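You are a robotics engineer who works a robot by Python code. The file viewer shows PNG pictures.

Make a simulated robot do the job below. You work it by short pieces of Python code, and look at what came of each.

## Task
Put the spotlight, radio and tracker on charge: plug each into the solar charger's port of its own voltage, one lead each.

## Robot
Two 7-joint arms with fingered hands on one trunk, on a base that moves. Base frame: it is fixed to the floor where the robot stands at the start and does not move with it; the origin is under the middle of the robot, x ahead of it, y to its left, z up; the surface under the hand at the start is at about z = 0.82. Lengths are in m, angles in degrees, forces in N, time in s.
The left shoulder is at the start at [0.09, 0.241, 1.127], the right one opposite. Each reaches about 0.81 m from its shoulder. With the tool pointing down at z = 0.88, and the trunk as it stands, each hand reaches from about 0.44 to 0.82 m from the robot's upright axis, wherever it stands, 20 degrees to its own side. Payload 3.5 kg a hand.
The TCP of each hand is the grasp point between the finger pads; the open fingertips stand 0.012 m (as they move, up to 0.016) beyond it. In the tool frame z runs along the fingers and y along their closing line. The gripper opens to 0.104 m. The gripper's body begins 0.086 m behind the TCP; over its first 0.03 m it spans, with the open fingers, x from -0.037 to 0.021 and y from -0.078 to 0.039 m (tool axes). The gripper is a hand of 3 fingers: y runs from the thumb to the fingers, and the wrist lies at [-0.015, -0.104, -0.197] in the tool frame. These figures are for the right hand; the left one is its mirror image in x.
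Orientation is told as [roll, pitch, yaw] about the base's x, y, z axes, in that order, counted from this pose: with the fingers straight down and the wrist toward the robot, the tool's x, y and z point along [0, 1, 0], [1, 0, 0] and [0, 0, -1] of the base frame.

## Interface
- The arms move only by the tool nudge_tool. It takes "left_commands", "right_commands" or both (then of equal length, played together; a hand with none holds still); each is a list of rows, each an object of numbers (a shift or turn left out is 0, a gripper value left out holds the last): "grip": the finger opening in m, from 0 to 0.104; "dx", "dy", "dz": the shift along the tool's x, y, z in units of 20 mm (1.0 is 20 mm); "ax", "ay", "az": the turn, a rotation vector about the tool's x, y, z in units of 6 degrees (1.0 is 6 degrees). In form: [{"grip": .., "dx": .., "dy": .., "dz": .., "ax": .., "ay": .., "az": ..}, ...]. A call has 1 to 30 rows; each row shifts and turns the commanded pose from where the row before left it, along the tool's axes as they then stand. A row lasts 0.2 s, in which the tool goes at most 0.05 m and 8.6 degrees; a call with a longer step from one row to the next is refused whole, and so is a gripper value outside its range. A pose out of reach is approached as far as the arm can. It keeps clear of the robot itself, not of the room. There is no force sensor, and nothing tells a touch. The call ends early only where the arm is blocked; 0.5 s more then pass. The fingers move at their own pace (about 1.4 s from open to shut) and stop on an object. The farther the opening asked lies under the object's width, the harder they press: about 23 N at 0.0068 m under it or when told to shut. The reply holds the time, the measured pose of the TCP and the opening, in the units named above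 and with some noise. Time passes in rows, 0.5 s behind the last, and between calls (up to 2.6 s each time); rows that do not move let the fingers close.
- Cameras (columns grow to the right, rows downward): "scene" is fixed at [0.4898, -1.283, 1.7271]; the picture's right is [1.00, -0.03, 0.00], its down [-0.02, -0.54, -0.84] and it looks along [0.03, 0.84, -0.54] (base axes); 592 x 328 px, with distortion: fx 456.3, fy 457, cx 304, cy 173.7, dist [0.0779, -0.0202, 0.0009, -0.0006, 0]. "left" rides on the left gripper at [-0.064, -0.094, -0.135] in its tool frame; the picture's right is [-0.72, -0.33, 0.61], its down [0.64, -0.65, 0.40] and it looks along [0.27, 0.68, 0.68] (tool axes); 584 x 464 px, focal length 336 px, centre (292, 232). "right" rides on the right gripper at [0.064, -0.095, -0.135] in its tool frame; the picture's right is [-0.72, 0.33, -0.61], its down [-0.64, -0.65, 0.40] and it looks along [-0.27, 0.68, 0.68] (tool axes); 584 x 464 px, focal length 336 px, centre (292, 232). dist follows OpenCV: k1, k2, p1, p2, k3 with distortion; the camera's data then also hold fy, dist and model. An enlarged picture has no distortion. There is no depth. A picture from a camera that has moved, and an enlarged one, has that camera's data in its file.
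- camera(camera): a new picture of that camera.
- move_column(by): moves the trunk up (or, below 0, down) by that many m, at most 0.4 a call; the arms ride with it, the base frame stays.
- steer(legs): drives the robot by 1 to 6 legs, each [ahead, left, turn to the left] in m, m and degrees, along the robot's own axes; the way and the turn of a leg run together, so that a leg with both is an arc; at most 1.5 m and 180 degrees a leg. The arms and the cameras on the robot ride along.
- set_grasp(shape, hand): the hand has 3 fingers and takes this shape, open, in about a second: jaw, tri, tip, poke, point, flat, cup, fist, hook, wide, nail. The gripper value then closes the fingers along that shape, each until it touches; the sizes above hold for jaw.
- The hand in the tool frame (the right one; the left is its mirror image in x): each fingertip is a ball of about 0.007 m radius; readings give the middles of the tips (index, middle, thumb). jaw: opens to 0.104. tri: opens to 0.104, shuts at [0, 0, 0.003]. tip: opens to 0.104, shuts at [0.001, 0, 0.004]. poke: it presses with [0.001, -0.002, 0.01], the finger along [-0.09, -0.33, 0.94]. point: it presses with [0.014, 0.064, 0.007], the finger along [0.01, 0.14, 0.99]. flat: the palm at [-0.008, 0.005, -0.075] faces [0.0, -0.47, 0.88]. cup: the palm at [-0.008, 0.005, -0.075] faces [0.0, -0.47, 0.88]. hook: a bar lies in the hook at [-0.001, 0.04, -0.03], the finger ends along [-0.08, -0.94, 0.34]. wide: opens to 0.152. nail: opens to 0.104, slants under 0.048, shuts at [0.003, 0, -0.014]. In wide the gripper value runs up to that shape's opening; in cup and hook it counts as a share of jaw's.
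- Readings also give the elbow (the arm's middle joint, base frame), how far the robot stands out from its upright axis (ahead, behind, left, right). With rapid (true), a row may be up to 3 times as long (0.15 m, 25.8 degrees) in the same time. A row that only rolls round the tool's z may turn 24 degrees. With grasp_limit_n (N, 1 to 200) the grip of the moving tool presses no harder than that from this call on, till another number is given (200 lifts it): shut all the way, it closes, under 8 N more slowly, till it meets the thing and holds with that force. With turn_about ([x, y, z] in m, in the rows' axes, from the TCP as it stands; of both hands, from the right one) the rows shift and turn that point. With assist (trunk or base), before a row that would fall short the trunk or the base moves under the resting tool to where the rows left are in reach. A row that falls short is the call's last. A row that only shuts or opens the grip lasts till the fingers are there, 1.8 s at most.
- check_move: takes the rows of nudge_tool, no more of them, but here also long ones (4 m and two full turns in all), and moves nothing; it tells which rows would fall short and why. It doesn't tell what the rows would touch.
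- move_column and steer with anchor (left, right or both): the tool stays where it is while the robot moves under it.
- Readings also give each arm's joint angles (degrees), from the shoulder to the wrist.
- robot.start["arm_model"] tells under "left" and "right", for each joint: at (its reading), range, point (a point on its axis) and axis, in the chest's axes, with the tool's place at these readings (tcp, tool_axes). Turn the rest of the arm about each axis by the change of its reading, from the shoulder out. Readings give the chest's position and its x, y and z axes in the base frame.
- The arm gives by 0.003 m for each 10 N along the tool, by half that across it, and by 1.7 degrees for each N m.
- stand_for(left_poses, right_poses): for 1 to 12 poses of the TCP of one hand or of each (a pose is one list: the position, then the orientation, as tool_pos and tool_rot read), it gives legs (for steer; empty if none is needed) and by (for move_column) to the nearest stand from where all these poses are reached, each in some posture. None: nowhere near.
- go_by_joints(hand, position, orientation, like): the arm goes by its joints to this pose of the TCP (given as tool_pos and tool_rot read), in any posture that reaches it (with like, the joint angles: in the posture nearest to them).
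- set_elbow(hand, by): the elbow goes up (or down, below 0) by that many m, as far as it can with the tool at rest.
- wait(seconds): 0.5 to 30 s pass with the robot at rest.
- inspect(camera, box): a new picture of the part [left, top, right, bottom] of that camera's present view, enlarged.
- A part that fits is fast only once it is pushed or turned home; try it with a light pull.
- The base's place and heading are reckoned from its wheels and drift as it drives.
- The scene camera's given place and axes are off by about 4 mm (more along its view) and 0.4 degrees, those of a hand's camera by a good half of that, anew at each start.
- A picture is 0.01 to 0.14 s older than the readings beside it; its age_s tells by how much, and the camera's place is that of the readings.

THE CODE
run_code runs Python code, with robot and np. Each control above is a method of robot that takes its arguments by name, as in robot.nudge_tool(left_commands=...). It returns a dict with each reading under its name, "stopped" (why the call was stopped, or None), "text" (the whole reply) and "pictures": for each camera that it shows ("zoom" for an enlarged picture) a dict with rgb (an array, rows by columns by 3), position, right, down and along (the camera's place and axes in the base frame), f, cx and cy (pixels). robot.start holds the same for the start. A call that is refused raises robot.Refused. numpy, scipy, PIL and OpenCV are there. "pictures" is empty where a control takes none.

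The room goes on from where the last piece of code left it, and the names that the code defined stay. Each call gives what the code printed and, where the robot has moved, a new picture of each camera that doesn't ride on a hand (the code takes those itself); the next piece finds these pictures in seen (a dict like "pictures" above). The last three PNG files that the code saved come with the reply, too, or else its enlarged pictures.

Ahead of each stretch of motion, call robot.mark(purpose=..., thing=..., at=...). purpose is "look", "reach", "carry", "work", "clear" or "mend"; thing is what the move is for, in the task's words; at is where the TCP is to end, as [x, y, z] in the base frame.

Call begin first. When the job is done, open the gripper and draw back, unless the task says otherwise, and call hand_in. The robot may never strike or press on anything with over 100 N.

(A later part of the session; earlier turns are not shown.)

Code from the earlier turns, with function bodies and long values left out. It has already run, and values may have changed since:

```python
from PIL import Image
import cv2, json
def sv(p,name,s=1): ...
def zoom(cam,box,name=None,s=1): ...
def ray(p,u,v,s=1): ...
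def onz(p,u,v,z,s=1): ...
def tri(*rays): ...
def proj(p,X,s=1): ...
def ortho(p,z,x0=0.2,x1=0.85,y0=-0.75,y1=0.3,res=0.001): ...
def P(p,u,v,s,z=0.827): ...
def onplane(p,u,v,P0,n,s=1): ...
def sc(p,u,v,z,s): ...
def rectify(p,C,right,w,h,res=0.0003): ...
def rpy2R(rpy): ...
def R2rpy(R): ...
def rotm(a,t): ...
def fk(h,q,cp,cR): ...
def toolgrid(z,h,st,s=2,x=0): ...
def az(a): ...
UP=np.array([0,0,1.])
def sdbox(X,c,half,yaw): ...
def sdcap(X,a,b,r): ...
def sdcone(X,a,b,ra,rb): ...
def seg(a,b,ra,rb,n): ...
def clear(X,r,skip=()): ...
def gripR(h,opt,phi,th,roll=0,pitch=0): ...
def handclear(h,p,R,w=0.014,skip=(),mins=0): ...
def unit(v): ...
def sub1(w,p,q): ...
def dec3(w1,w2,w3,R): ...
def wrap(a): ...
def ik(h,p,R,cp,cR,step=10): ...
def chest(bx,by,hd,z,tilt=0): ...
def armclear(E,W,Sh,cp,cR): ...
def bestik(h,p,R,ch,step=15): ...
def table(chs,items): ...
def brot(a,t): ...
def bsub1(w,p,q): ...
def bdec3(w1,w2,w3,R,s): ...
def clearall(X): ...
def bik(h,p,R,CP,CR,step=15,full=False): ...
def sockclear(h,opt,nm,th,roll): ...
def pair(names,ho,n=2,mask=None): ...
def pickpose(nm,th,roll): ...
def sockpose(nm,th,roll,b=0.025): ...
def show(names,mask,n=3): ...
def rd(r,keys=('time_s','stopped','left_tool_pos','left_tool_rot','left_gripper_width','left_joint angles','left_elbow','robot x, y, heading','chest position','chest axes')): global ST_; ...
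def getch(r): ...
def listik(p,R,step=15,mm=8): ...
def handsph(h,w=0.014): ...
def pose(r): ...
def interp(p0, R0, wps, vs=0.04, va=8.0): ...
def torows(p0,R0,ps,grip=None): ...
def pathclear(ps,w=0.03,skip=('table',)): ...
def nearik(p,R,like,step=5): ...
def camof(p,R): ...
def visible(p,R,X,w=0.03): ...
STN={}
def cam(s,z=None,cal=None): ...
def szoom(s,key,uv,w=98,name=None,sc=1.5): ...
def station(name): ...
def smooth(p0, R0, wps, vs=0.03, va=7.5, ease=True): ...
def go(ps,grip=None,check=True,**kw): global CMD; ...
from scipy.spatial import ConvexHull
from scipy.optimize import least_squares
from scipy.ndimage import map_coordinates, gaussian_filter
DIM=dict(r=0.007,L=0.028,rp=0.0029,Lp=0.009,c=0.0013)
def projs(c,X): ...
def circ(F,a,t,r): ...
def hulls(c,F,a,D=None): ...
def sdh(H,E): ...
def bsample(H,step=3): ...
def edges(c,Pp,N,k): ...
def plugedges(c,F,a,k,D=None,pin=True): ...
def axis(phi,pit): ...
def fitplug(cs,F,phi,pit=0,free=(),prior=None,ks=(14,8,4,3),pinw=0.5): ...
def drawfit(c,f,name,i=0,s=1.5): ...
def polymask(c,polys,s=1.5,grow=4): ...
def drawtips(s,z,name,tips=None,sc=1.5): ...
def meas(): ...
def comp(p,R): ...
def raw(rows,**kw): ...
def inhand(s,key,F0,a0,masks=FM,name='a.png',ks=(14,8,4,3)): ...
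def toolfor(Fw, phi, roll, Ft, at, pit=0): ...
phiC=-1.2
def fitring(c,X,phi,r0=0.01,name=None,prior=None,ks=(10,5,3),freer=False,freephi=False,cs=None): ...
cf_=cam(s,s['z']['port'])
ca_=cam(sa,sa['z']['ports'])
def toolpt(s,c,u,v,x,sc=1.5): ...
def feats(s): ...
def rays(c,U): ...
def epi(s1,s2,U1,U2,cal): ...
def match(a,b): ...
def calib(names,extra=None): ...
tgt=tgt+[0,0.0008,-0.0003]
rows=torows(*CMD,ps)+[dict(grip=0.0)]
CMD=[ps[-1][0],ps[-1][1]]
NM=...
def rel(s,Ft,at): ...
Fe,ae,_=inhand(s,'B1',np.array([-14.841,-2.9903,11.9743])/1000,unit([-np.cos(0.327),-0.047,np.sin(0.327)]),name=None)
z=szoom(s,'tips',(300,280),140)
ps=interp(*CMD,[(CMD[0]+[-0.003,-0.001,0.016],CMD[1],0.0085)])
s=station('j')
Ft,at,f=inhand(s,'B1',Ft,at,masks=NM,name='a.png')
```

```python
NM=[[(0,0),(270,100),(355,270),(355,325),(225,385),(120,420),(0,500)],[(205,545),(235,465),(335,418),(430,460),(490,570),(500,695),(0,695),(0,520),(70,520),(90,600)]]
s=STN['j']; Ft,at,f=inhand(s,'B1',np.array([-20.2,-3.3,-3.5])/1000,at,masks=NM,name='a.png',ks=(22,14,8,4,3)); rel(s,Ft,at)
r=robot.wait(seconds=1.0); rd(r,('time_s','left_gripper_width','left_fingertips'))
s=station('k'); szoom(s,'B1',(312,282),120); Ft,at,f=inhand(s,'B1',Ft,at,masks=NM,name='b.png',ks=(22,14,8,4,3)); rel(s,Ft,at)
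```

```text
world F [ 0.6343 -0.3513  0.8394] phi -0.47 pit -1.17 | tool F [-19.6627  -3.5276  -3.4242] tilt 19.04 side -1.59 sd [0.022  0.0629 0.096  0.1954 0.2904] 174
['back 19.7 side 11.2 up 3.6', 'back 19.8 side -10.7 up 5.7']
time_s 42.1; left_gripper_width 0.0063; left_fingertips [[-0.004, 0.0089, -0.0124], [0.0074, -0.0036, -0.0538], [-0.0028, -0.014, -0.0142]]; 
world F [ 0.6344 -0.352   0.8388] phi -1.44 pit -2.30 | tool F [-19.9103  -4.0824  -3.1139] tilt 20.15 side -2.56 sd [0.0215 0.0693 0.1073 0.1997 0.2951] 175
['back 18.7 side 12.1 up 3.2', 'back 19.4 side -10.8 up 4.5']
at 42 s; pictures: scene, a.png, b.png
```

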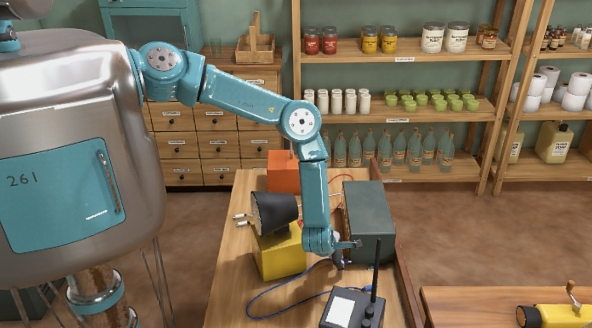

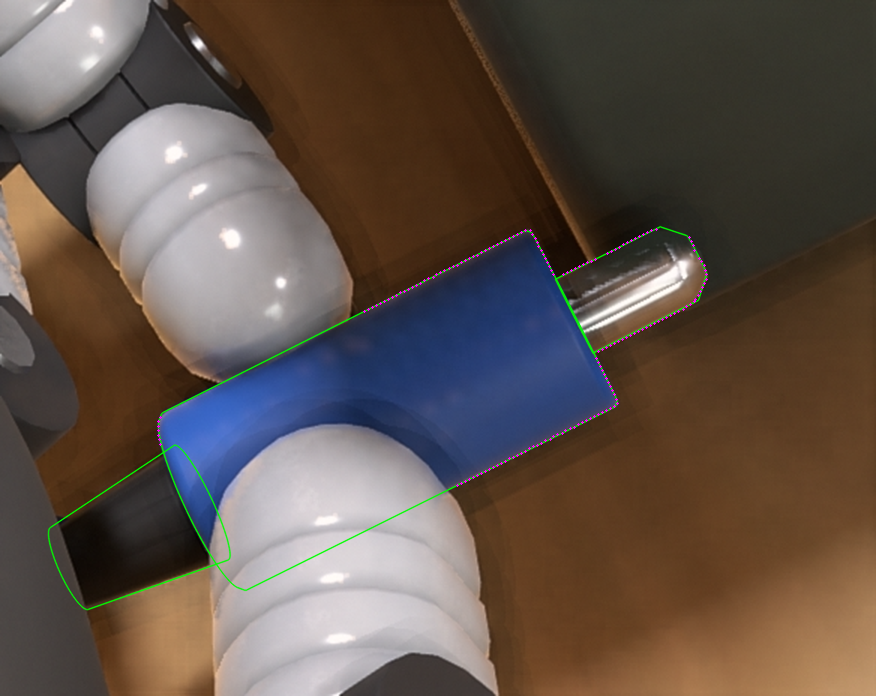

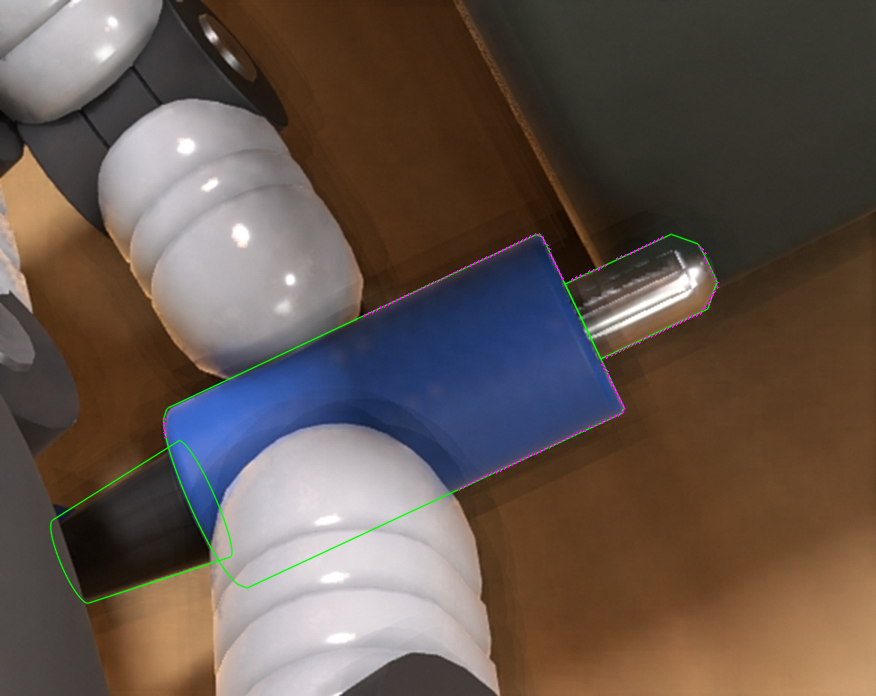

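```python
r=raw([dict(grip=0.0)],grasp_limit_n=10)
s=station('l'); szoom(s,'B1',(312,282),120); Ft,at,f=inhand(s,'B1',Ft,at,masks=NM,name='a.png',ks=(22,14,8,4,3)); rel(s,Ft,at)
r=robot.wait(seconds=1.5); rd(r,('time_s','left_gripper_width','left_fingertips'))
s=station('m'); szoom(s,'B1',(312,282),120); Ft,at,f=inhand(s,'B1',Ft,at,masks=NM,name='b.png',ks=(22,14,8,4,3)); rel(s,Ft,at)
```

```text
time_s 42.7; stopped None; left_tool_pos [0.6161, -0.3491, 0.8278]; left_tool_rot [-18.1, 0.2, 91.2]; left_gripper_width 0.0058; left_joint angles [51.2, 60.8, -119.0, 72.1, -115.8, 61.5, 16.0]; left_elbow [0.5022, -0.3515, 1.2698]; chest position [0.0011, -0.4587, 1.3908]; left_fingertips [[-0.004, 0.0089, -0.0124], [0.0081, -0.0029, -0.057], [-0.0028, -0.014, -0.0142]]; 
world F [ 0.6343 -0.3518  0.8383] phi -0.90 pit -1.92 | tool F [-19.717   -3.8465  -2.6564] tilt 19.77 side -2.02 sd [0.0253 0.0676 0.1046 0.2188 0.3262] 177
['back 18.5 side 12.1 up 3.9', 'back 19.5 side -10.8 up 5.1']
time_s 44.2; left_gripper_width 0.0055; left_fingertips [[-0.004, 0.0089, -0.0124], [0.0078, -0.0032, -0.055], [-0.0028, -0.014, -0.0142]]; 
world F [ 0.6343 -0.352   0.8381] phi -1.21 pit -1.58 | tool F [-19.6542  -4.0027  -2.4945] tilt 19.43 side -2.34 sd [0.0249 0.0664 0.1029 0.2238 0.3286] 180
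['back 18.6 side 12.1 up 4.1', 'back 19.4 side -10.8 up 5.4']
at 44 s; pictures: scene, a.png, b.png
```

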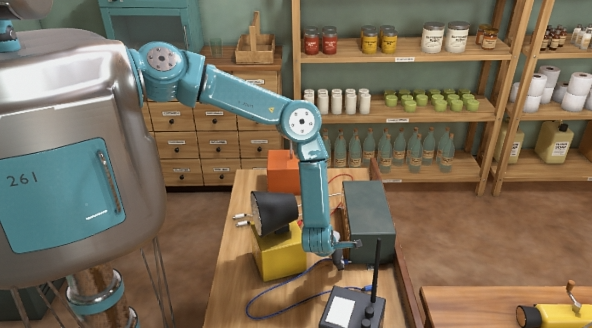

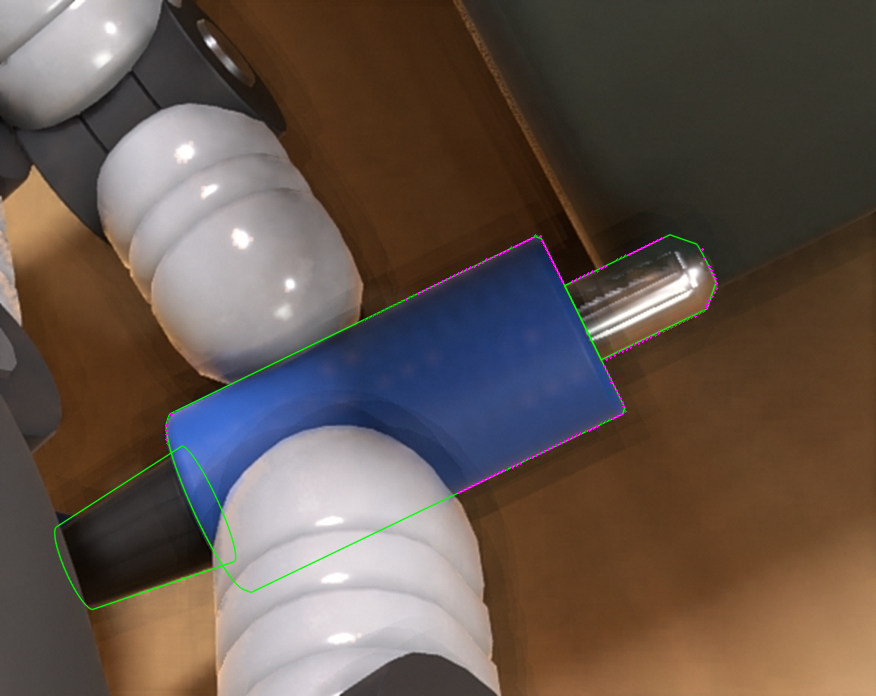

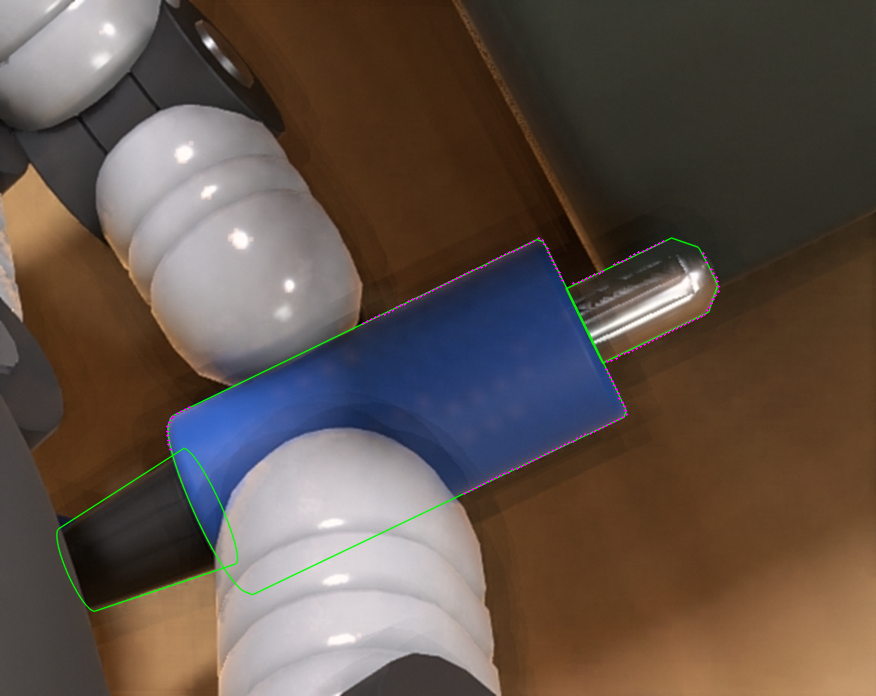

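```python
def handsph(h,w=0.014):
    t=w/2+0.007
    s=seg([0.003,-t,-0.0145],[0.003,-t-0.023,-0.021],0.007,0.0095,3)+seg([0.003,-t-0.023,-0.021],[0,-t-0.016,-0.058],0.009,0.011,3)+seg([0,-t-0.012,-0.07],[0,-0.028,-0.09],0.013,0.014,2)
    s+=seg([0.003,t,-0.014],[0.005,t+0.018,-0.02],0.007,0.008,3)+seg([0.007,t+0.032,-0.04],[0.011,0.03,-0.085],0.009,0.011,5)
    s+=seg([-0.009,-0.003,-0.045],[-0.015,0.033,-0.042],0.007,0.009,4)+seg([-0.015,0.033,-0.042],[-0.017,0.03,-0.09],0.009,0.011,4)
    for x in (-0.017,0.002): s+=seg([x,0.02,-0.095],[x,-0.04,-0.125],0.018,0.022,4)
    s+=[[-0.015,-0.06,-0.14,0.036],[-0.015,-0.08,-0.165,0.032],[-0.015,-0.104,-0.197,0.045],[0.067,-0.103,-0.143,0.02],[0.04,-0.085,-0.145,0.01],[0.06,-0.11,-0.165,0.012]]
    s=np.array(s)
    if h=='left': s[:,0]*=-1
    return s
RR=0.00975
P9,ph,_,e=fitring(cf_,[0.637,-0.309,0.863],-1.2,r0=RR); print(P9,ph,e)
for roll in (5,10,15,20):
    print(roll,[ (lambda c:(round(c[0],3),c[1],c[2]))(handclear('left',*toolfor(P9-(g+0.009)*az(phiC),phiC,roll,Ft,at),0.008,('table',))) for g in (0.02,0.015,0.005,-0.009)])
```

```text
[ 0.6372 -0.3093  0.8634] -1.1887476284760952 0.3589468422127587
5 [(0.005, 'lamp', 32), (0.008, 'lamp', 32), (0.016, 'lamp', 32), (0.013, 'charger', 2)]
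10 [(0.01, 'spot', 27), (0.011, 'spot', 32), (0.016, 'spot', 32), (0.013, 'charger', 2)]
15 [(0.006, 'spot', 27), (0.008, 'spot', 27), (0.015, 'spot', 32), (0.013, 'charger', 2)]
20 [(0.003, 'spot', 26), (0.007, 'spot', 27), (0.014, 'spot', 27), (0.013, 'charger', 2)]
at 44 s; pictures: none, as the robot has not moved
```

```python
robot.mark(purpose='carry',thing='blue lead, first plug, to the 9 V port',at=[0.622,-0.306,0.852])
pre=toolfor(P9-0.023*az(phiC),phiC,9,Ft,at)
mid=toolfor([0.617,-0.349,0.858],phiC,7,Ft,at)
ps=smooth(*CMD,[mid,pre],vs=0.011)
print([(lambda c:(round(c[0],3),c[1],c[2]))(handclear('left',p,R,0.008,('table',))) for p,R in ps])
print([np.round(p+R@(Ft+0.009*at),3) for p,R in ps])
r=go(ps)
s=station('n'); print(s['p']-CMD[0],R2rpy(s['R'])-R2rpy(CMD[1])); sv(s['full'],'c.png',1.5)
szoom(s,'B1',(312,282),120); Ft,at,f=inhand(s,'B1',Ft,at,masks=NM,name='a.png',ks=(22,14,8,4,3)); rel(s,Ft,at)
u=proj(cam(s),P9); z=szoom(s,'port',u-[10,0],110)
print(fitring(cam(s,z),P9,-1.2,r0=RR,name='b.png'))
```

```text
[(0.02, 'spot', 26), (0.016, 'spot', 26), (0.013, 'spot', 25), (0.012, 'spot', 26), (0.012, 'spot', 26), (0.014, 'spot', 26), (0.012, 'spot', 32)]
[array([ 0.637, -0.352,  0.845]), array([ 0.63 , -0.351,  0.853]), array([ 0.626, -0.349,  0.858]), array([ 0.625, -0.343,  0.861]), array([ 0.624, -0.332,  0.862]), array([ 0.623, -0.32 ,  0.863]), array([ 0.623, -0.309,  0.863])]
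time_s 45.9; stopped None; left_tool_pos [0.5977, -0.3041, 0.8543]; left_tool_rot [-19.9, -9.0, 91.1]; left_gripper_width 0.0054; left_joint angles [53.4, 63.5, -123.9, 80.4, -118.8, 70.6, 21.7]; left_elbow [0.5038, -0.3398, 1.2818]; chest position [0.0011, -0.4586, 1.3905]; left_fingertips [[-0.004, 0.0089, -0.0124], [0.0078, -0.0032, -0.055], [-0.0028, -0.014, -0.0142]]; 
[-0.0016  0.0001  0.0011] [ 0.0864 -0.1364  0.0338]
world F [ 0.6126 -0.3074  0.8639] phi 0.96 pit 1.13 | tool F [-19.408   -2.7251  -1.8299] tilt 18.55 side -0.06 sd [0.0325 0.1102 0.1213 0.3227 0.3385] 189
['back 18.0 side 11.6 up 5.1', 'back 19.7 side -11.3 up 6.4']
(array([ 0.6448, -0.2763,  0.8281]), np.float64(-1.2263263174517491), np.float64(9.750000000091458), 1.7448120296028957)
at 46 s; pictures: scene, c.png, a.png, b.png
```

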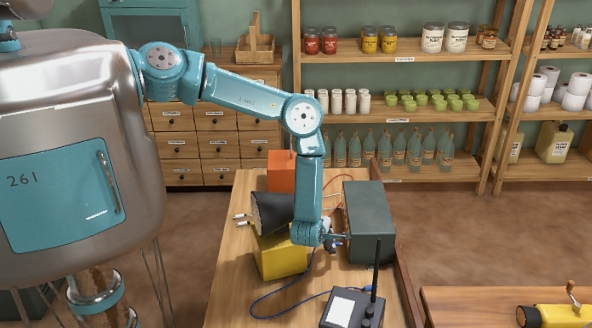

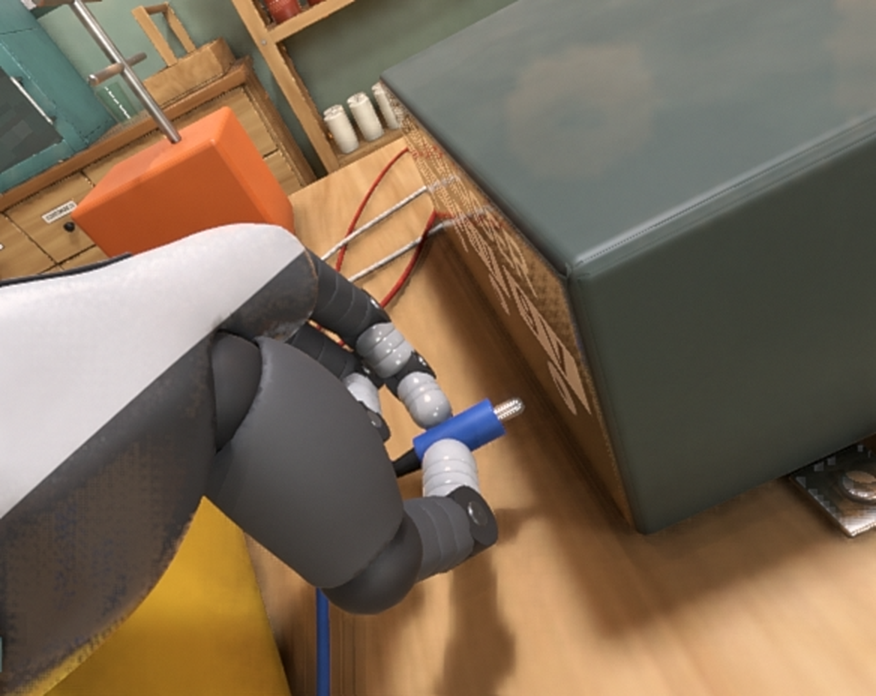

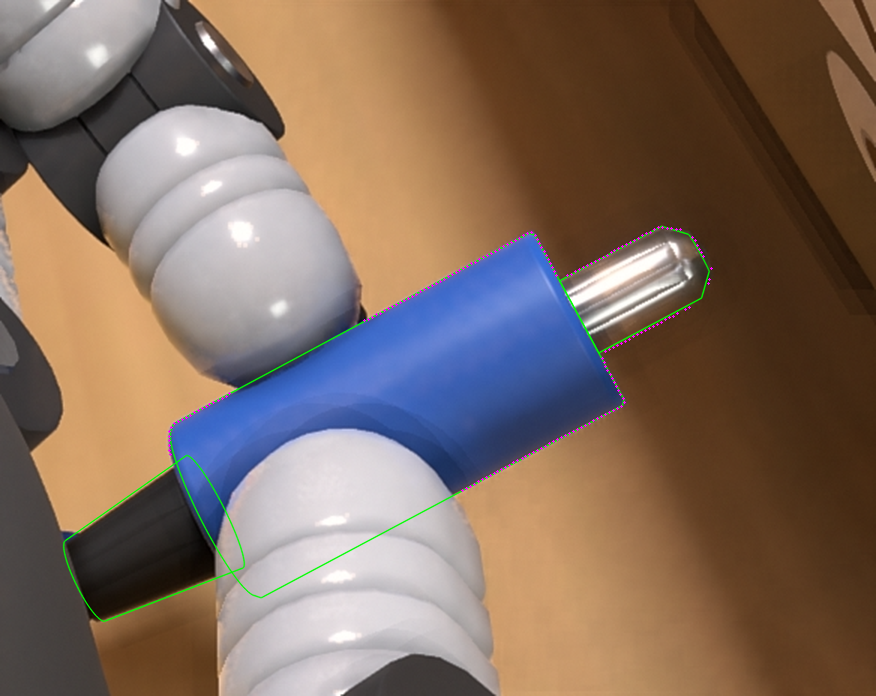

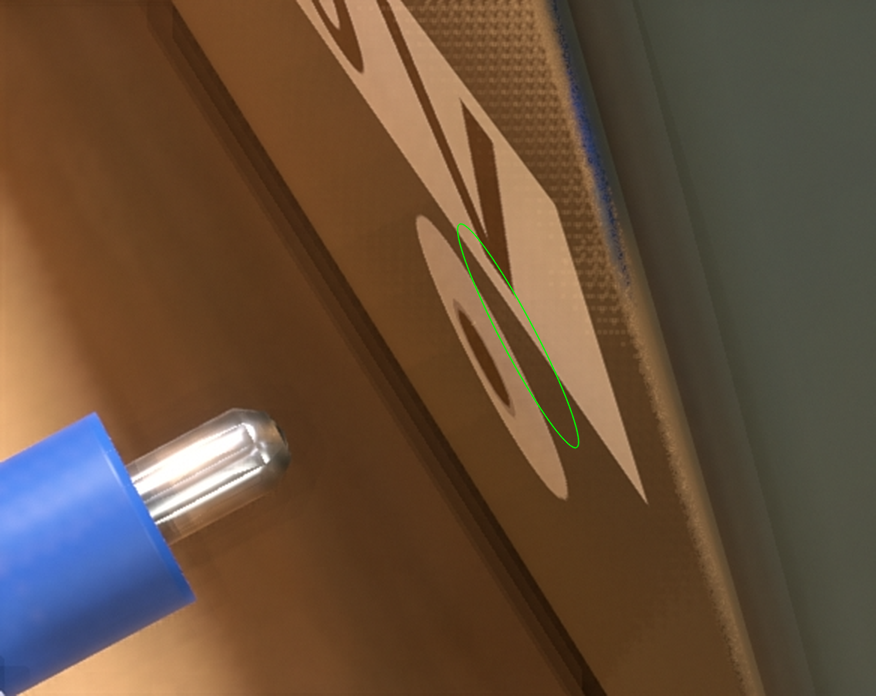

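```python
def edgesP(c,Pp,N,k,sign):
    if 'g' not in c: c['g']=gaussian_filter(c['rgb'].astype(float)@[0.3,0.4,0.3],0.7)
    t=np.arange(-k,k+0.01,0.1); X=Pp[:,None]+t[None,:,None]*N[:,None]
    I=map_coordinates(c['g'],[X[...,1],X[...,0]],order=3,mode='nearest'); G=gaussian_filter(sign*(I[:,:-10]-I[:,10:]),(0,3)); j=G.argmax(1); g=G.max(1)
    h,w=c['g'].shape; E=Pp+t[5:-5][j][:,None]*N; ok=(j>0)&(j<G.shape[1]-1)&(g>max(1.5,0.3*np.median(g)))&(E[:,0]>2)&(E[:,0]<w-3)&(E[:,1]>2)&(E[:,1]<h-3)
    if c.get('mask') is not None:
        ii=np.clip(np.round(Pp).astype(int),0,[w-1,h-1]); ok&=~c['mask'][ii[:,1],ii[:,0]]
    return E[ok]
T3=np.linspace(0,2*np.pi,240,endpoint=False)
def ring(c,X,phi,uv=None,name=None,ks=(10,6,3,2),freephi=False,r0=None,sc=1.5,sign=1):
    r0=r0 or RR; X=np.array(X,float)
    if uv is not None:
        o,d=ray(c,*uv,sc); X=o+d*np.linalg.norm(X-o)
    x=np.r_[X*1000,phi]
    def H(x):
        l=az(x[3]+90); return ConvexHull(projs(c,x[:3]/1000+r0*(np.cos(T3)[:,None]*l+np.sin(T3)[:,None]*UP)))
    for k in ks:
        h=H(x); P1,N1=bsample(h,2); V=h.points[h.vertices][::2]; N2=h.equations[(V@h.equations[:,:2].T+h.equations[:,2]).argmax(1),:2]
        E=edgesP(c,np.vstack([P1,V]),np.vstack([N1,N2]),k,sign)
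        res=lambda y:np.r_[sdh(H(y),E),(y[3]-phi)*(0.3 if freephi else 30)]
        so=least_squares(res,x,loss='soft_l1',f_scale=0.4); x=so.x
    if name:
        im=np.array(Image.fromarray(c['rgb']).resize((int(c['rgb'].shape[1]*1.5),int(c['rgb'].shape[0]*1.5)),Image.LANCZOS)); h=H(x)
        cv2.polylines(im,[np.round(((h.points[h.vertices]+0.5)*1.5-0.5)*16).astype(np.int32)],True,(0,255,0),1,cv2.LINE_AA,4); Image.fromarray(im).save(name)
    return x[:3]/1000,float(x[3]),float(np.sqrt(np.mean(res(x)**2))),len(E)
s=STN['n']; c=cam(s,s['z']['port'])
o=ring(c,P9,-1.2,(490,356),'b.png',freephi=True); print(o); P9n=o[0]
print('f',ring(cf_,P9,-1.2,freephi=True)); print('a',ring(ca_,P9,-1.2,(699,587),freephi=True))
def offs(f,X,phi):
    tip=f['F']+0.0091*f['a']; d=tip-X; print('tip gap %.1f left %.1f up %.1f | dphi %.1f pit %.1f'%(-d@az(phi)*1000,d@az(phi+90)*1000,d[2]*1000,f['phi']-phi,f['pit']))
offs(f,P9n,-1.2)
z=szoom(s,'B1b',(318,280),98); c2=cam(s,z)
polymask(c2,[[(0,0),(200,0),(290,270),(285,335),(120,420),(0,500)],[(90,600),(130,490),(260,440),(380,480),(450,600),(450,695),(0,695)]])
f2=fitplug([c2],f['F'],f['phi'],f['pit'],ks=(6,4,3)); offs(f2,P9n,-1.2); drawfit(c2,f2,'a.png')
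f3=fitplug([c2],f['F'],f['phi'],f['pit'],ks=(6,4,3),free=('L','Lp','rp')); offs(f3,P9n,-1.2); print(f3['D'])
```

```text
(array([ 0.6356, -0.3078,  0.8625]), -1.1713802338576778, 0.46536180093407725, 338)
f (array([ 0.6374, -0.3084,  0.8624]), -1.0969909151684099, 0.3447103474488638, 315)
a (array([ 0.6394, -0.3059,  0.8599]), -1.287659150809113, 0.2333509920271006, 226)
tip gap 14.0 left 0.2 up 1.6 | dphi 2.2 pit 1.1
tip gap 13.9 left 0.3 up 1.6 | dphi 2.1 pit 1.1
tip gap 13.9 left 0.4 up 1.4 | dphi 2.0 pit 1.0
{'r': 0.0065, 'L': np.float64(0.028267103427509172), 'rp': np.float64(0.0028000272556528718), 'Lp': np.float64(0.009253634686634855), 'c': 0.0013}
at 46 s; pictures: b.png, a.png
```

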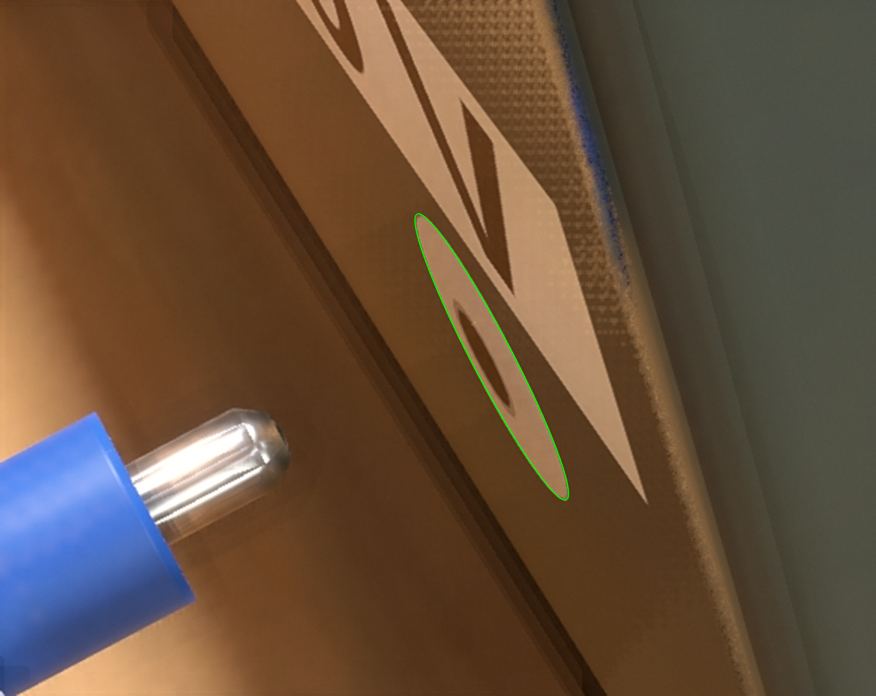

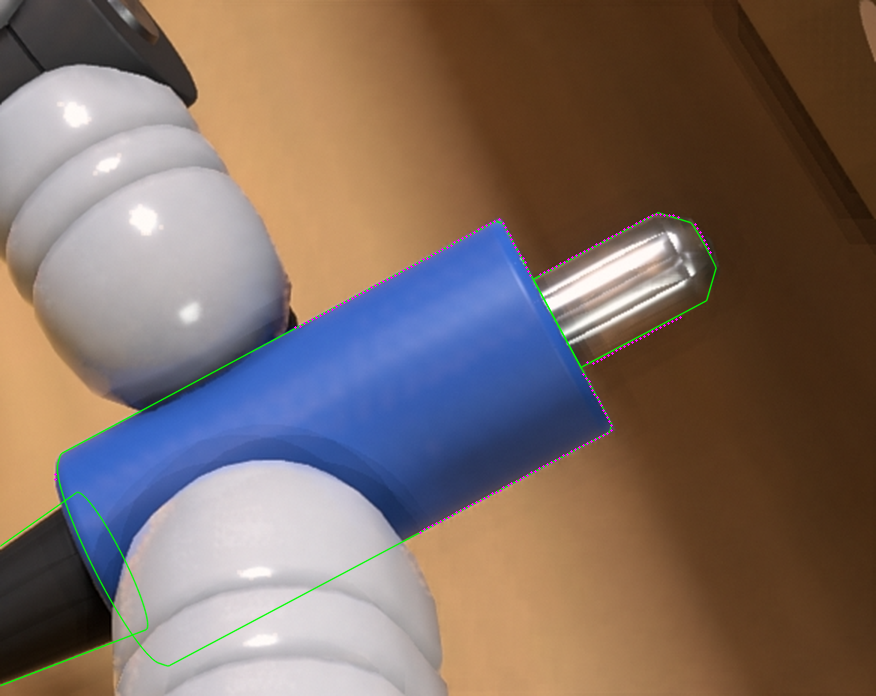

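```python
def correct(f,X,phi,gap,rot=1.0,bias=(0,0,0)):
    # commanded pose that brings the pin's tip onto the socket's axis at the given gap
    tip=f['F']+0.0091*f['a']+np.array(bias); a=az(phi); cr=np.cross(f['a'],a); Q=rotm(cr,rot*np.arcsin(np.linalg.norm(cr)))
    s=STN[list(STN)[-1]]; goal=X-gap*a
    pnew=goal+Q@(s['p']-tip)
    return CMD[0]+(pnew-s['p']),Q@CMD[1]
def look(name,X,phi,ringuv=None,masks=None,ks=(14,8,4,3),doring=True):
    global Ft,at,f
    s=station(name); print('err',(s['p']-CMD[0])*1000,R2rpy(s['R'])-R2rpy(CMD[1]))
    szoom(s,'pl',(312,282),120); Ft,at,f=inhand(s,'pl',Ft,at,masks=masks or NM,name='a.png',ks=ks)
    z=szoom(s,'port',proj(cam(s),X)-[10,0],110,'b.png')
    if doring:
        c=cam(s,z); b,p,t=hulls(c,f['F'],f['a']); m=np.zeros(c['rgb'].shape[:2],np.uint8)
        for H in (b,p): cv2.fillPoly(m,[np.round(H.points[H.vertices]).astype(np.int32)],1)
        c['mask']=cv2.dilate(m,np.ones((11,11),np.uint8))>0
        o=ring(c,X,phi,ringuv,'b.png'); print('ring',o); offs(f,o[0],phi); return s,o[0]
    return s,X
robot.mark(purpose='work',thing='blue plug into the 9 V port',at=[0.62,-0.305,0.852])
w=correct(f2,P9n,-1.2,0.003,bias=(0,-0.0003,0.0003))
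ps=interp(*CMD,[w+(0.006,)]); r=go(ps)
s,X=look('o',P9n,-1.2)
```

```text
time_s 46.6; stopped None; left_tool_pos [0.6072, -0.305, 0.8539]; left_tool_rot [-18.8, -9.0, 88.8]; left_gripper_width 0.0054; left_joint angles [53.4, 63.4, -124.1, 78.6, -119.3, 69.3, 18.4]; left_elbow [0.5038, -0.3398, 1.2818]; chest position [0.0011, -0.4588, 1.3905]; left_fingertips [[-0.004, 0.0089, -0.0124], [0.0078, -0.0032, -0.055], [-0.0028, -0.014, -0.0142]]; 
err [ 0.1087 -1.8251  0.7587] [-0.0597 -0.0994 -0.0559]
world F [ 0.6252 -0.3097  0.8626] phi -1.14 pit 0.30 | tool F [-19.6518  -3.1655  -2.4762] tilt 18.45 side 0.08 sd [0.0277 0.0882 0.0967 0.3129 0.3236] 192
ring (array([ 0.6279, -0.3718,  0.9396]), -1.1972073663764227, 0.6620658666883846, 122)
tip gap -5.1 left 62.0 up -77.0 | dphi 0.1 pit 0.3
at 47 s; pictures: scene, a.png, b.png
```

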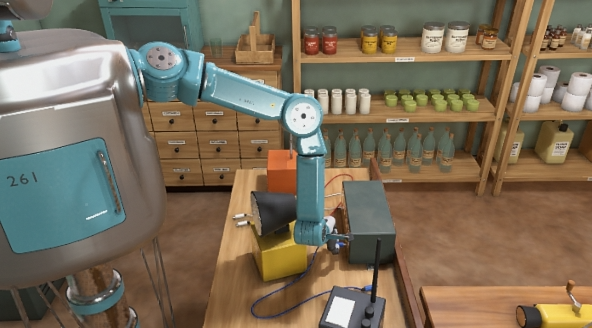

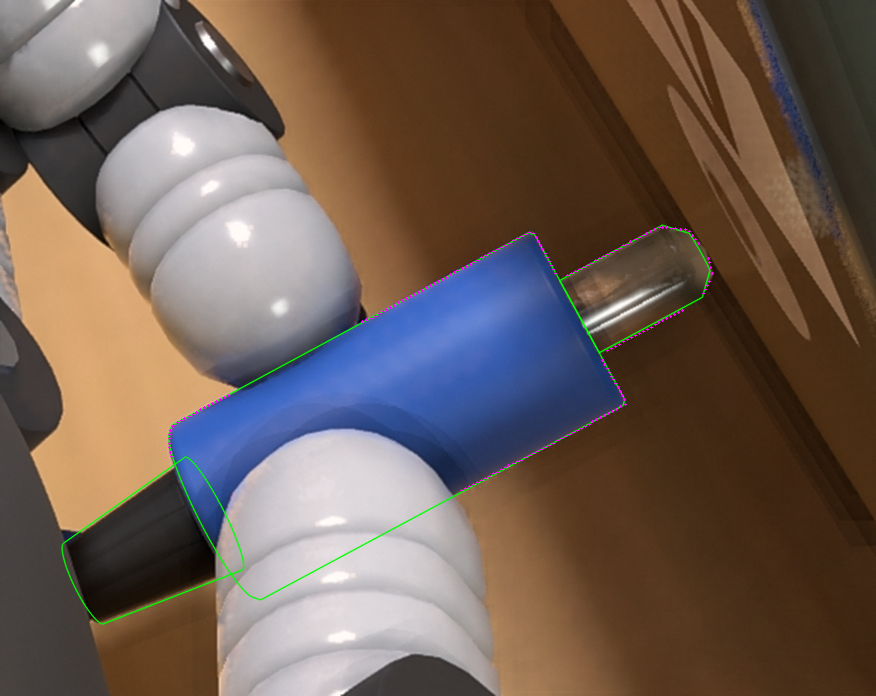

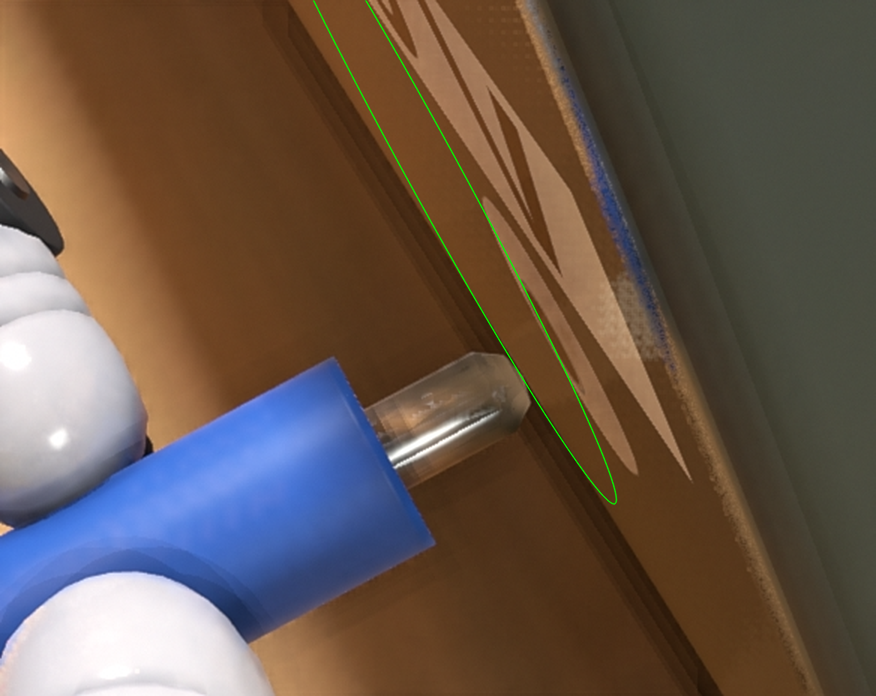

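```python
def ringend(c,u1,u2,phi,sc=1.5):
    # start from the two ends of the ring's long axis
    d1=ray(c,*u1,sc)[1]; d2=ray(c,*u2,sc)[1]; ang=np.arccos(d1@d2); return c['position']+unit(d1+d2)*RR/np.tan(ang/2)
s=STN['o']; c=cam(s,s['z']['port']); X0=ringend(c,(483,196),(637,474),-1.2); print(X0); offs(f,X0,-1.2)
o=ring(c,X0,-1.2,None,'b.png',ks=(4,3,2)); print(o); offs(f,o[0],-1.2); Xo=o[0]
print('tool reading',s['pr']-CMD[0],' fk',fk('left',s['q'],*s['ch'])[0]-CMD[0])
```

```text
[ 0.6382 -0.3075  0.8616]
tip gap 3.9 left -2.5 up 1.0 | dphi 0.1 pit 0.3
(array([ 0.6377, -0.3101,  0.8648]), -1.1929340038734424, 0.39457047235702386, 321)
tip gap 3.4 left 0.2 up -2.1 | dphi 0.1 pit 0.3
tool reading [-0.0002 -0.002   0.0001]  fk [-0.0006 -0.0008  0.0008]
at 47 s; pictures: b.png
```

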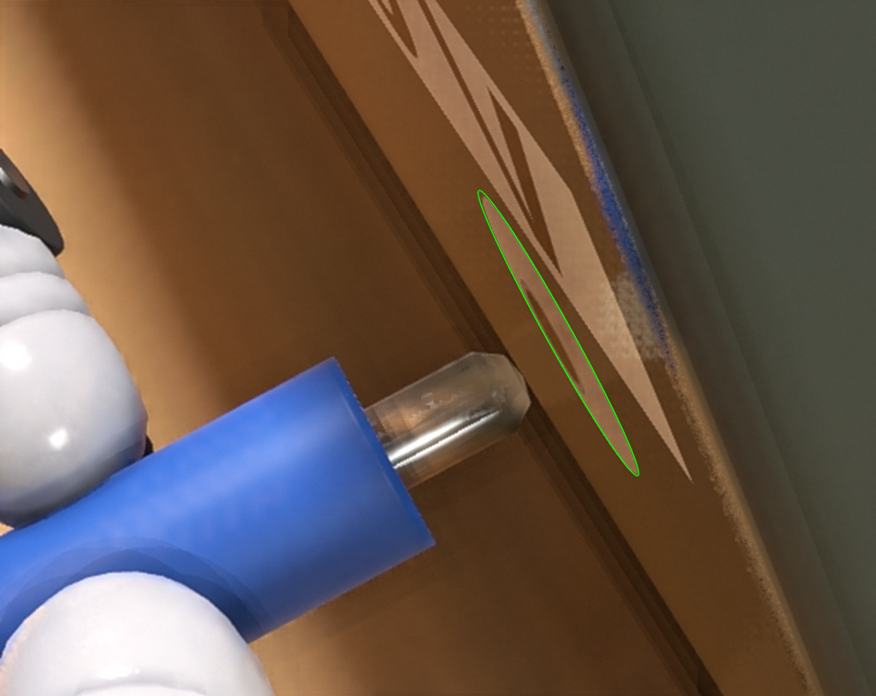

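```python
RT=0.0003
def ring(c,X,phi,uv=None,name=None,ks=(6,4,3,2),freet=False,r0=None,sc=1.5,sign=1,freephi=False):
    r0=r0 or RR; X=np.array(X,float)
    if uv is not None:
        o,d=ray(c,*uv,sc); X=o+d*np.linalg.norm(X-o)
    x=np.r_[X*1000,phi,RT*1000]
    def H(x):
        l=az(x[3]+90); Cc=x[:3]/1000+r0*(np.cos(T3)[:,None]*l+np.sin(T3)[:,None]*UP); return ConvexHull(projs(c,np.vstack([Cc,Cc-az(x[3])*abs(x[4])/1000])))
    for k in ks:
        h=H(x); P1,N1=bsample(h,2); V=h.points[h.vertices][::2]; N2=h.equations[(V@h.equations[:,:2].T+h.equations[:,2]).argmax(1),:2]
        E=edgesP(c,np.vstack([P1,V]),np.vstack([N1,N2]),k,sign)
        res=lambda y:np.r_[sdh(H(y),E),(y[3]-phi)*(0.3 if freephi else 300),(y[4]-RT*1000)*(0.01 if freet else 1000)]
        so=least_squares(res,x,loss='soft_l1',f_scale=0.4); x=so.x
    if name:
        im=np.array(Image.fromarray(c['rgb']).resize((int(c['rgb'].shape[1]*1.5),int(c['rgb'].shape[0]*1.5)),Image.LANCZOS)); h=H(x)
        cv2.polylines(im,[np.round(((h.points[h.vertices]+0.5)*1.5-0.5)*16).astype(np.int32)],True,(0,255,0),1,cv2.LINE_AA,4); Image.fromarray(im).save(name)
    return x[:3]/1000,round(float(x[3]),2),round(float(x[4]),3),round(float(np.sqrt(np.mean(res(x)**2))),3),len(E)
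cn=cam(STN['n'],STN['n']['z']['port']); co=cam(STN['o'],STN['o']['z']['port'])
for nm,c,X in (('a',ca_,[0.6394,-0.3059,0.8599]),('f',cf_,[0.6374,-0.3084,0.8624]),('n',cn,P9n),('o',co,X0)):
    o=ring(c,X,-1.2,freet=True,name='b.png'); print(nm,o)
    if nm=='n': offs(f2,o[0],-1.2)
offs(f,o[0],-1.2)
Image.fromarray(cn['rgb'][120:350,250:420]).resize((680,920),Image.BICUBIC).save('a.png')
```

```text
a (array([ 0.6407, -0.3033,  0.8577]), -1.2, 0.1, 0.197, 227)
f (array([ 0.6377, -0.3069,  0.8609]), -1.2, 0.098, 0.181, 317)
n (array([ 0.636 , -0.3062,  0.8606]), -1.2, 0.099, 0.294, 339)
tip gap 14.3 left -1.3 up 3.4 | dphi 2.1 pit 1.1
o (array([ 0.6383, -0.3064,  0.8604]), -1.2, 0.1, 0.29, 335)
tip gap 3.9 left -3.6 up 2.2 | dphi 0.1 pit 0.3
at 47 s; pictures: b.png, a.png
```

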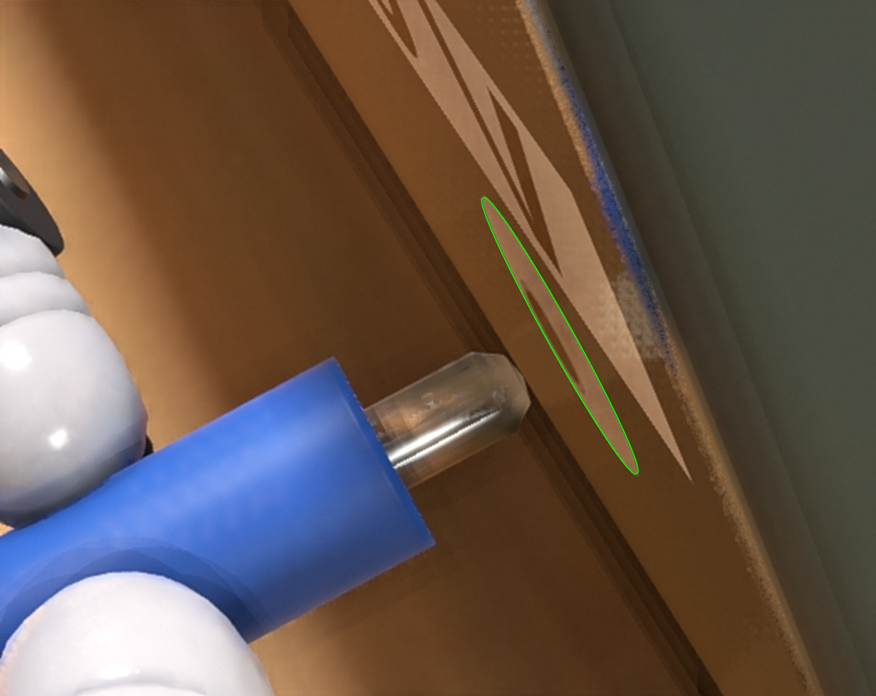

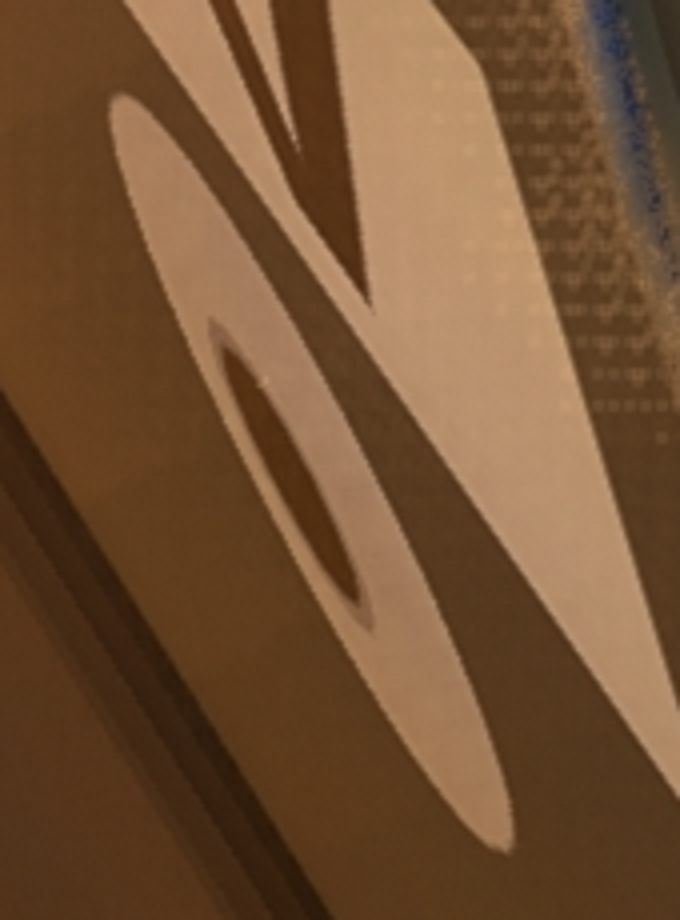

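```python
RT=0.0001
def look(name,X,phi,masks=None,ks=(14,8,4,3),ends=None):
    global Ft,at,f
    s=station(name); print('err',(s['p']-CMD[0])*1000,R2rpy(s['R'])-R2rpy(CMD[1]))
    szoom(s,'pl',(312,282),120); Ft,at,f=inhand(s,'pl',Ft,at,masks=masks or NM,name='a.png',ks=ks)
    z=szoom(s,'port',proj(cam(s),X)-[10,0],110,'b.png')
    return s,findring(s,X,phi,ends)
def findring(s,X,phi,ends=None,sign=1,usemask=True):
    c=cam(s,s['z']['port']); m=np.zeros(c['rgb'].shape[:2],np.uint8)
    if usemask:
        b,p,t=hulls(c,f['F'],f['a'])
        for H in (b,p): cv2.fillPoly(m,[np.round(H.points[H.vertices]).astype(np.int32)],1)
    c['mask']=cv2.dilate(m,np.ones((9,9),np.uint8))>0
    if ends: X=ringend(c,*ends,phi)
    else:
        # coarse search in the picture for the ring's outline
        g=gaussian_filter(c['rgb'].astype(float)@[0.3,0.4,0.3],0.8); l=az(phi+90); H=ConvexHull(projs(c,X+RR*(np.cos(T3)[:,None]*l+np.sin(T3)[:,None]*UP))); Pp,N=bsample(H,4)
        best=(-9e9,0,0); ok=~c['mask']
        def val(Q): Q=np.clip(np.round(Q).astype(int),0,[583,463]); return g[Q[:,1],Q[:,0]],ok[Q[:,1],Q[:,0]]
        for du in range(-44,45,2):
            for dv in range(-44,45,2):
                a,o1=val(Pp-2*N+[du,dv]); b,o2=val(Pp+2*N+[du,dv]); sc=(np.clip(sign*(a-b),-12,12)*o1*o2).sum()
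                if sc>best[0]: best=(sc,du,dv)
        u=projs(c,np.array(X))+best[1:]; o,d=ray(c,*u); X=o+d*np.linalg.norm(X-o)
    o=ring(c,X,phi,None,'b.png',ks=(4,3,2,2),sign=sign); print('ring',o)
    if usemask: offs(f,o[0],phi)
    return o[0]
Xo=np.array([0.6383,-0.3064,0.8604])
w=correct(f,Xo,-1.2,0.0028,rot=0,bias=(0,0.0002,-0.0003)); print((w[0]-CMD[0])*1000)
r=go([w])
s,X=look('p',Xo,-1.2)
```

```text
[ 1.2112  3.3556 -1.9363]
time_s 47.6; stopped None; left_tool_pos [0.6083, -0.3009, 0.8518]; left_tool_rot [-18.9, -8.9, 88.8]; left_gripper_width 0.0054; left_joint angles [53.0, 63.6, -124.2, 78.2, -119.5, 68.6, 18.4]; left_elbow [0.5021, -0.3391, 1.2773]; chest position [0.0011, -0.4588, 1.3905]; left_fingertips [[-0.004, 0.0089, -0.0124], [0.0078, -0.0032, -0.055], [-0.0028, -0.014, -0.0142]]; 
err [-0.3745 -1.0259  0.2964] [-0.1518 -0.0643 -0.1983]
world F [ 0.6259 -0.3056  0.8602] phi -1.26 pit 0.56 | tool F [-19.6405  -3.1538  -2.4971] tilt 18.29 side 0.14 sd [0.0241 0.097  0.1068 0.2554 0.2658] 198
ring (array([ 0.6378, -0.3057,  0.8589]), -1.2, 0.1, 0.389, 326)
tip gap 2.9 left -0.1 up 1.4 | dphi -0.1 pit 0.6
at 48 s; pictures: scene, a.png, b.png
```

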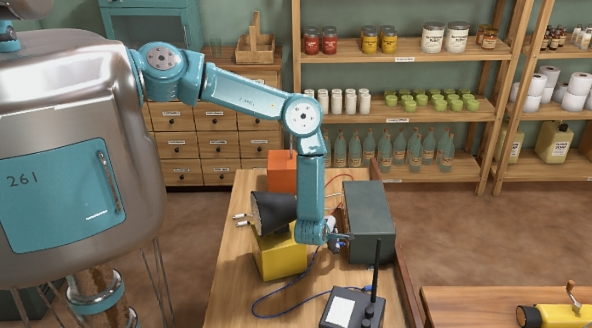

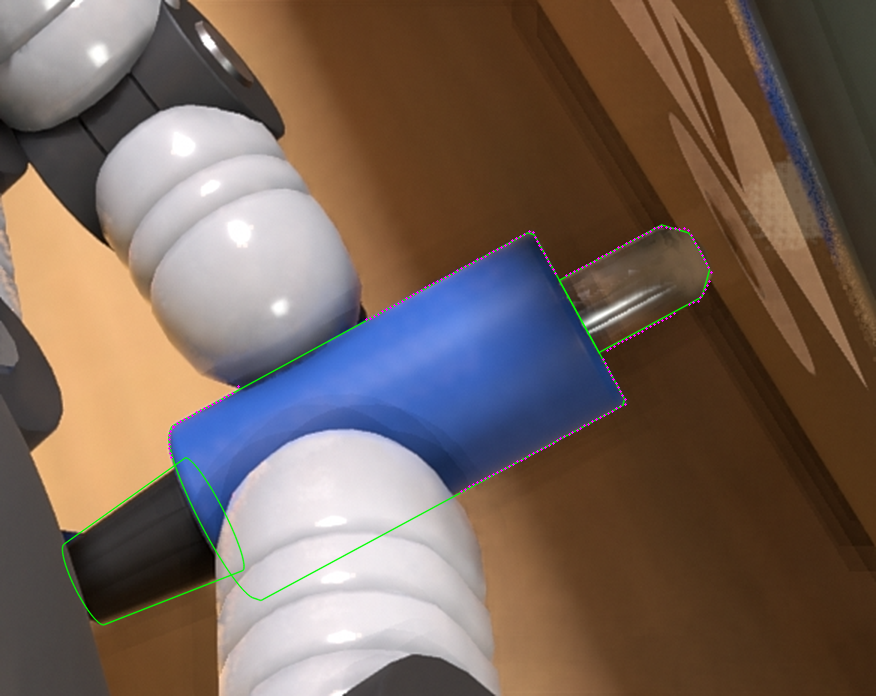

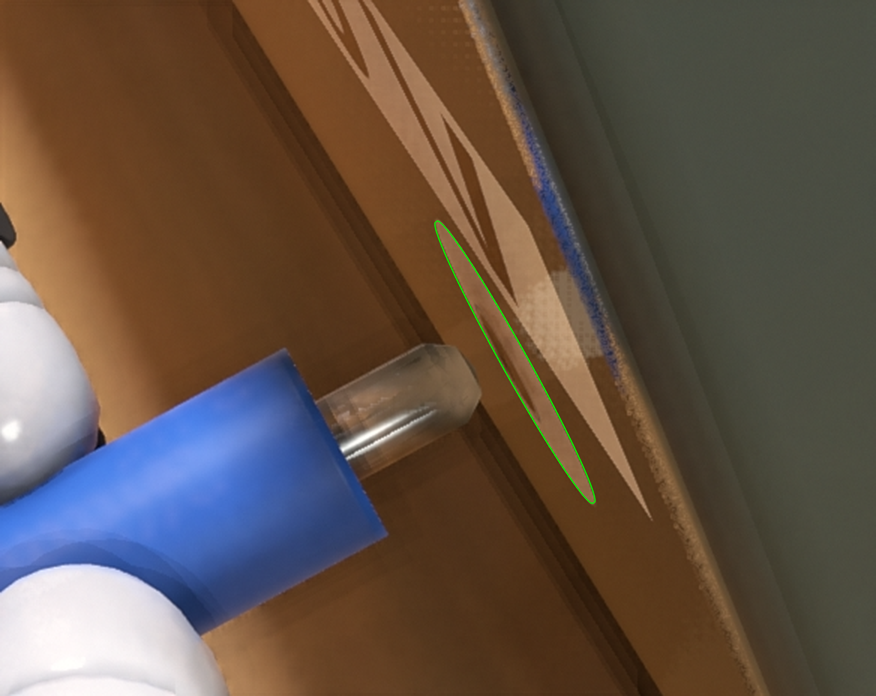

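```python
aC=az(-1.2); p1=CMD[0]+[0,-0.0003,-0.001]+0.002*aC
ps=[(p1,CMD[1]),(p1+0.003*aC,CMD[1]),(p1+0.006*aC,CMD[1])]
r=go(ps)
s=station('q'); print('err',(s['p']-CMD[0])*1000); szoom(s,'pl',(312,282),120)
DIM0=dict(DIM)
def inhand2(s,name='a.png',ks=(14,8,4,3)):
    global Ft,at,f
    c=polymask(cam(s,s['z']['pl']),NM); Fw=s['p']+s['R']@Ft; aw=s['R']@at
    f=fitplug([c],Fw,np.degrees(np.arctan2(aw[1],aw[0])),np.degrees(np.arcsin(aw[2])),ks=ks,pinw=0.0)
    F1=s['R'].T@(f['F']-s['p']); a1=s['R'].T@f['a']; print('F',f['F'],'phi %.1f pit %.1f'%(f['phi'],f['pit']),'moved in hand',(s['R']@(F1-Ft))*1000); Ft,at=F1,a1; drawfit(c,f,name)
inhand2(s); szoom(s,'port',(345,268),98,'b.png')
```

```text
time_s 48.9; stopped None; left_tool_pos [0.6141, -0.3008, 0.8505]; left_tool_rot [-18.9, -8.9, 88.8]; left_gripper_width 0.0056; left_joint angles [52.7, 63.0, -123.9, 76.2, -118.7, 67.9, 16.8]; left_elbow [0.5061, -0.3413, 1.2793]; chest position [0.0005, -0.4588, 1.3905]; left_fingertips [[-0.004, 0.0089, -0.0124], [0.0077, -0.0031, -0.0568], [-0.0027, -0.0134, -0.0146]]; 
err [-1.508  -0.4868 -0.192 ]
F [ 0.631  -0.3071  0.8613] phi -3.7 pit 5.1 moved in hand [-1.744  -1.6214  2.5905]
at 49 s; pictures: scene, a.png, b.png
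```

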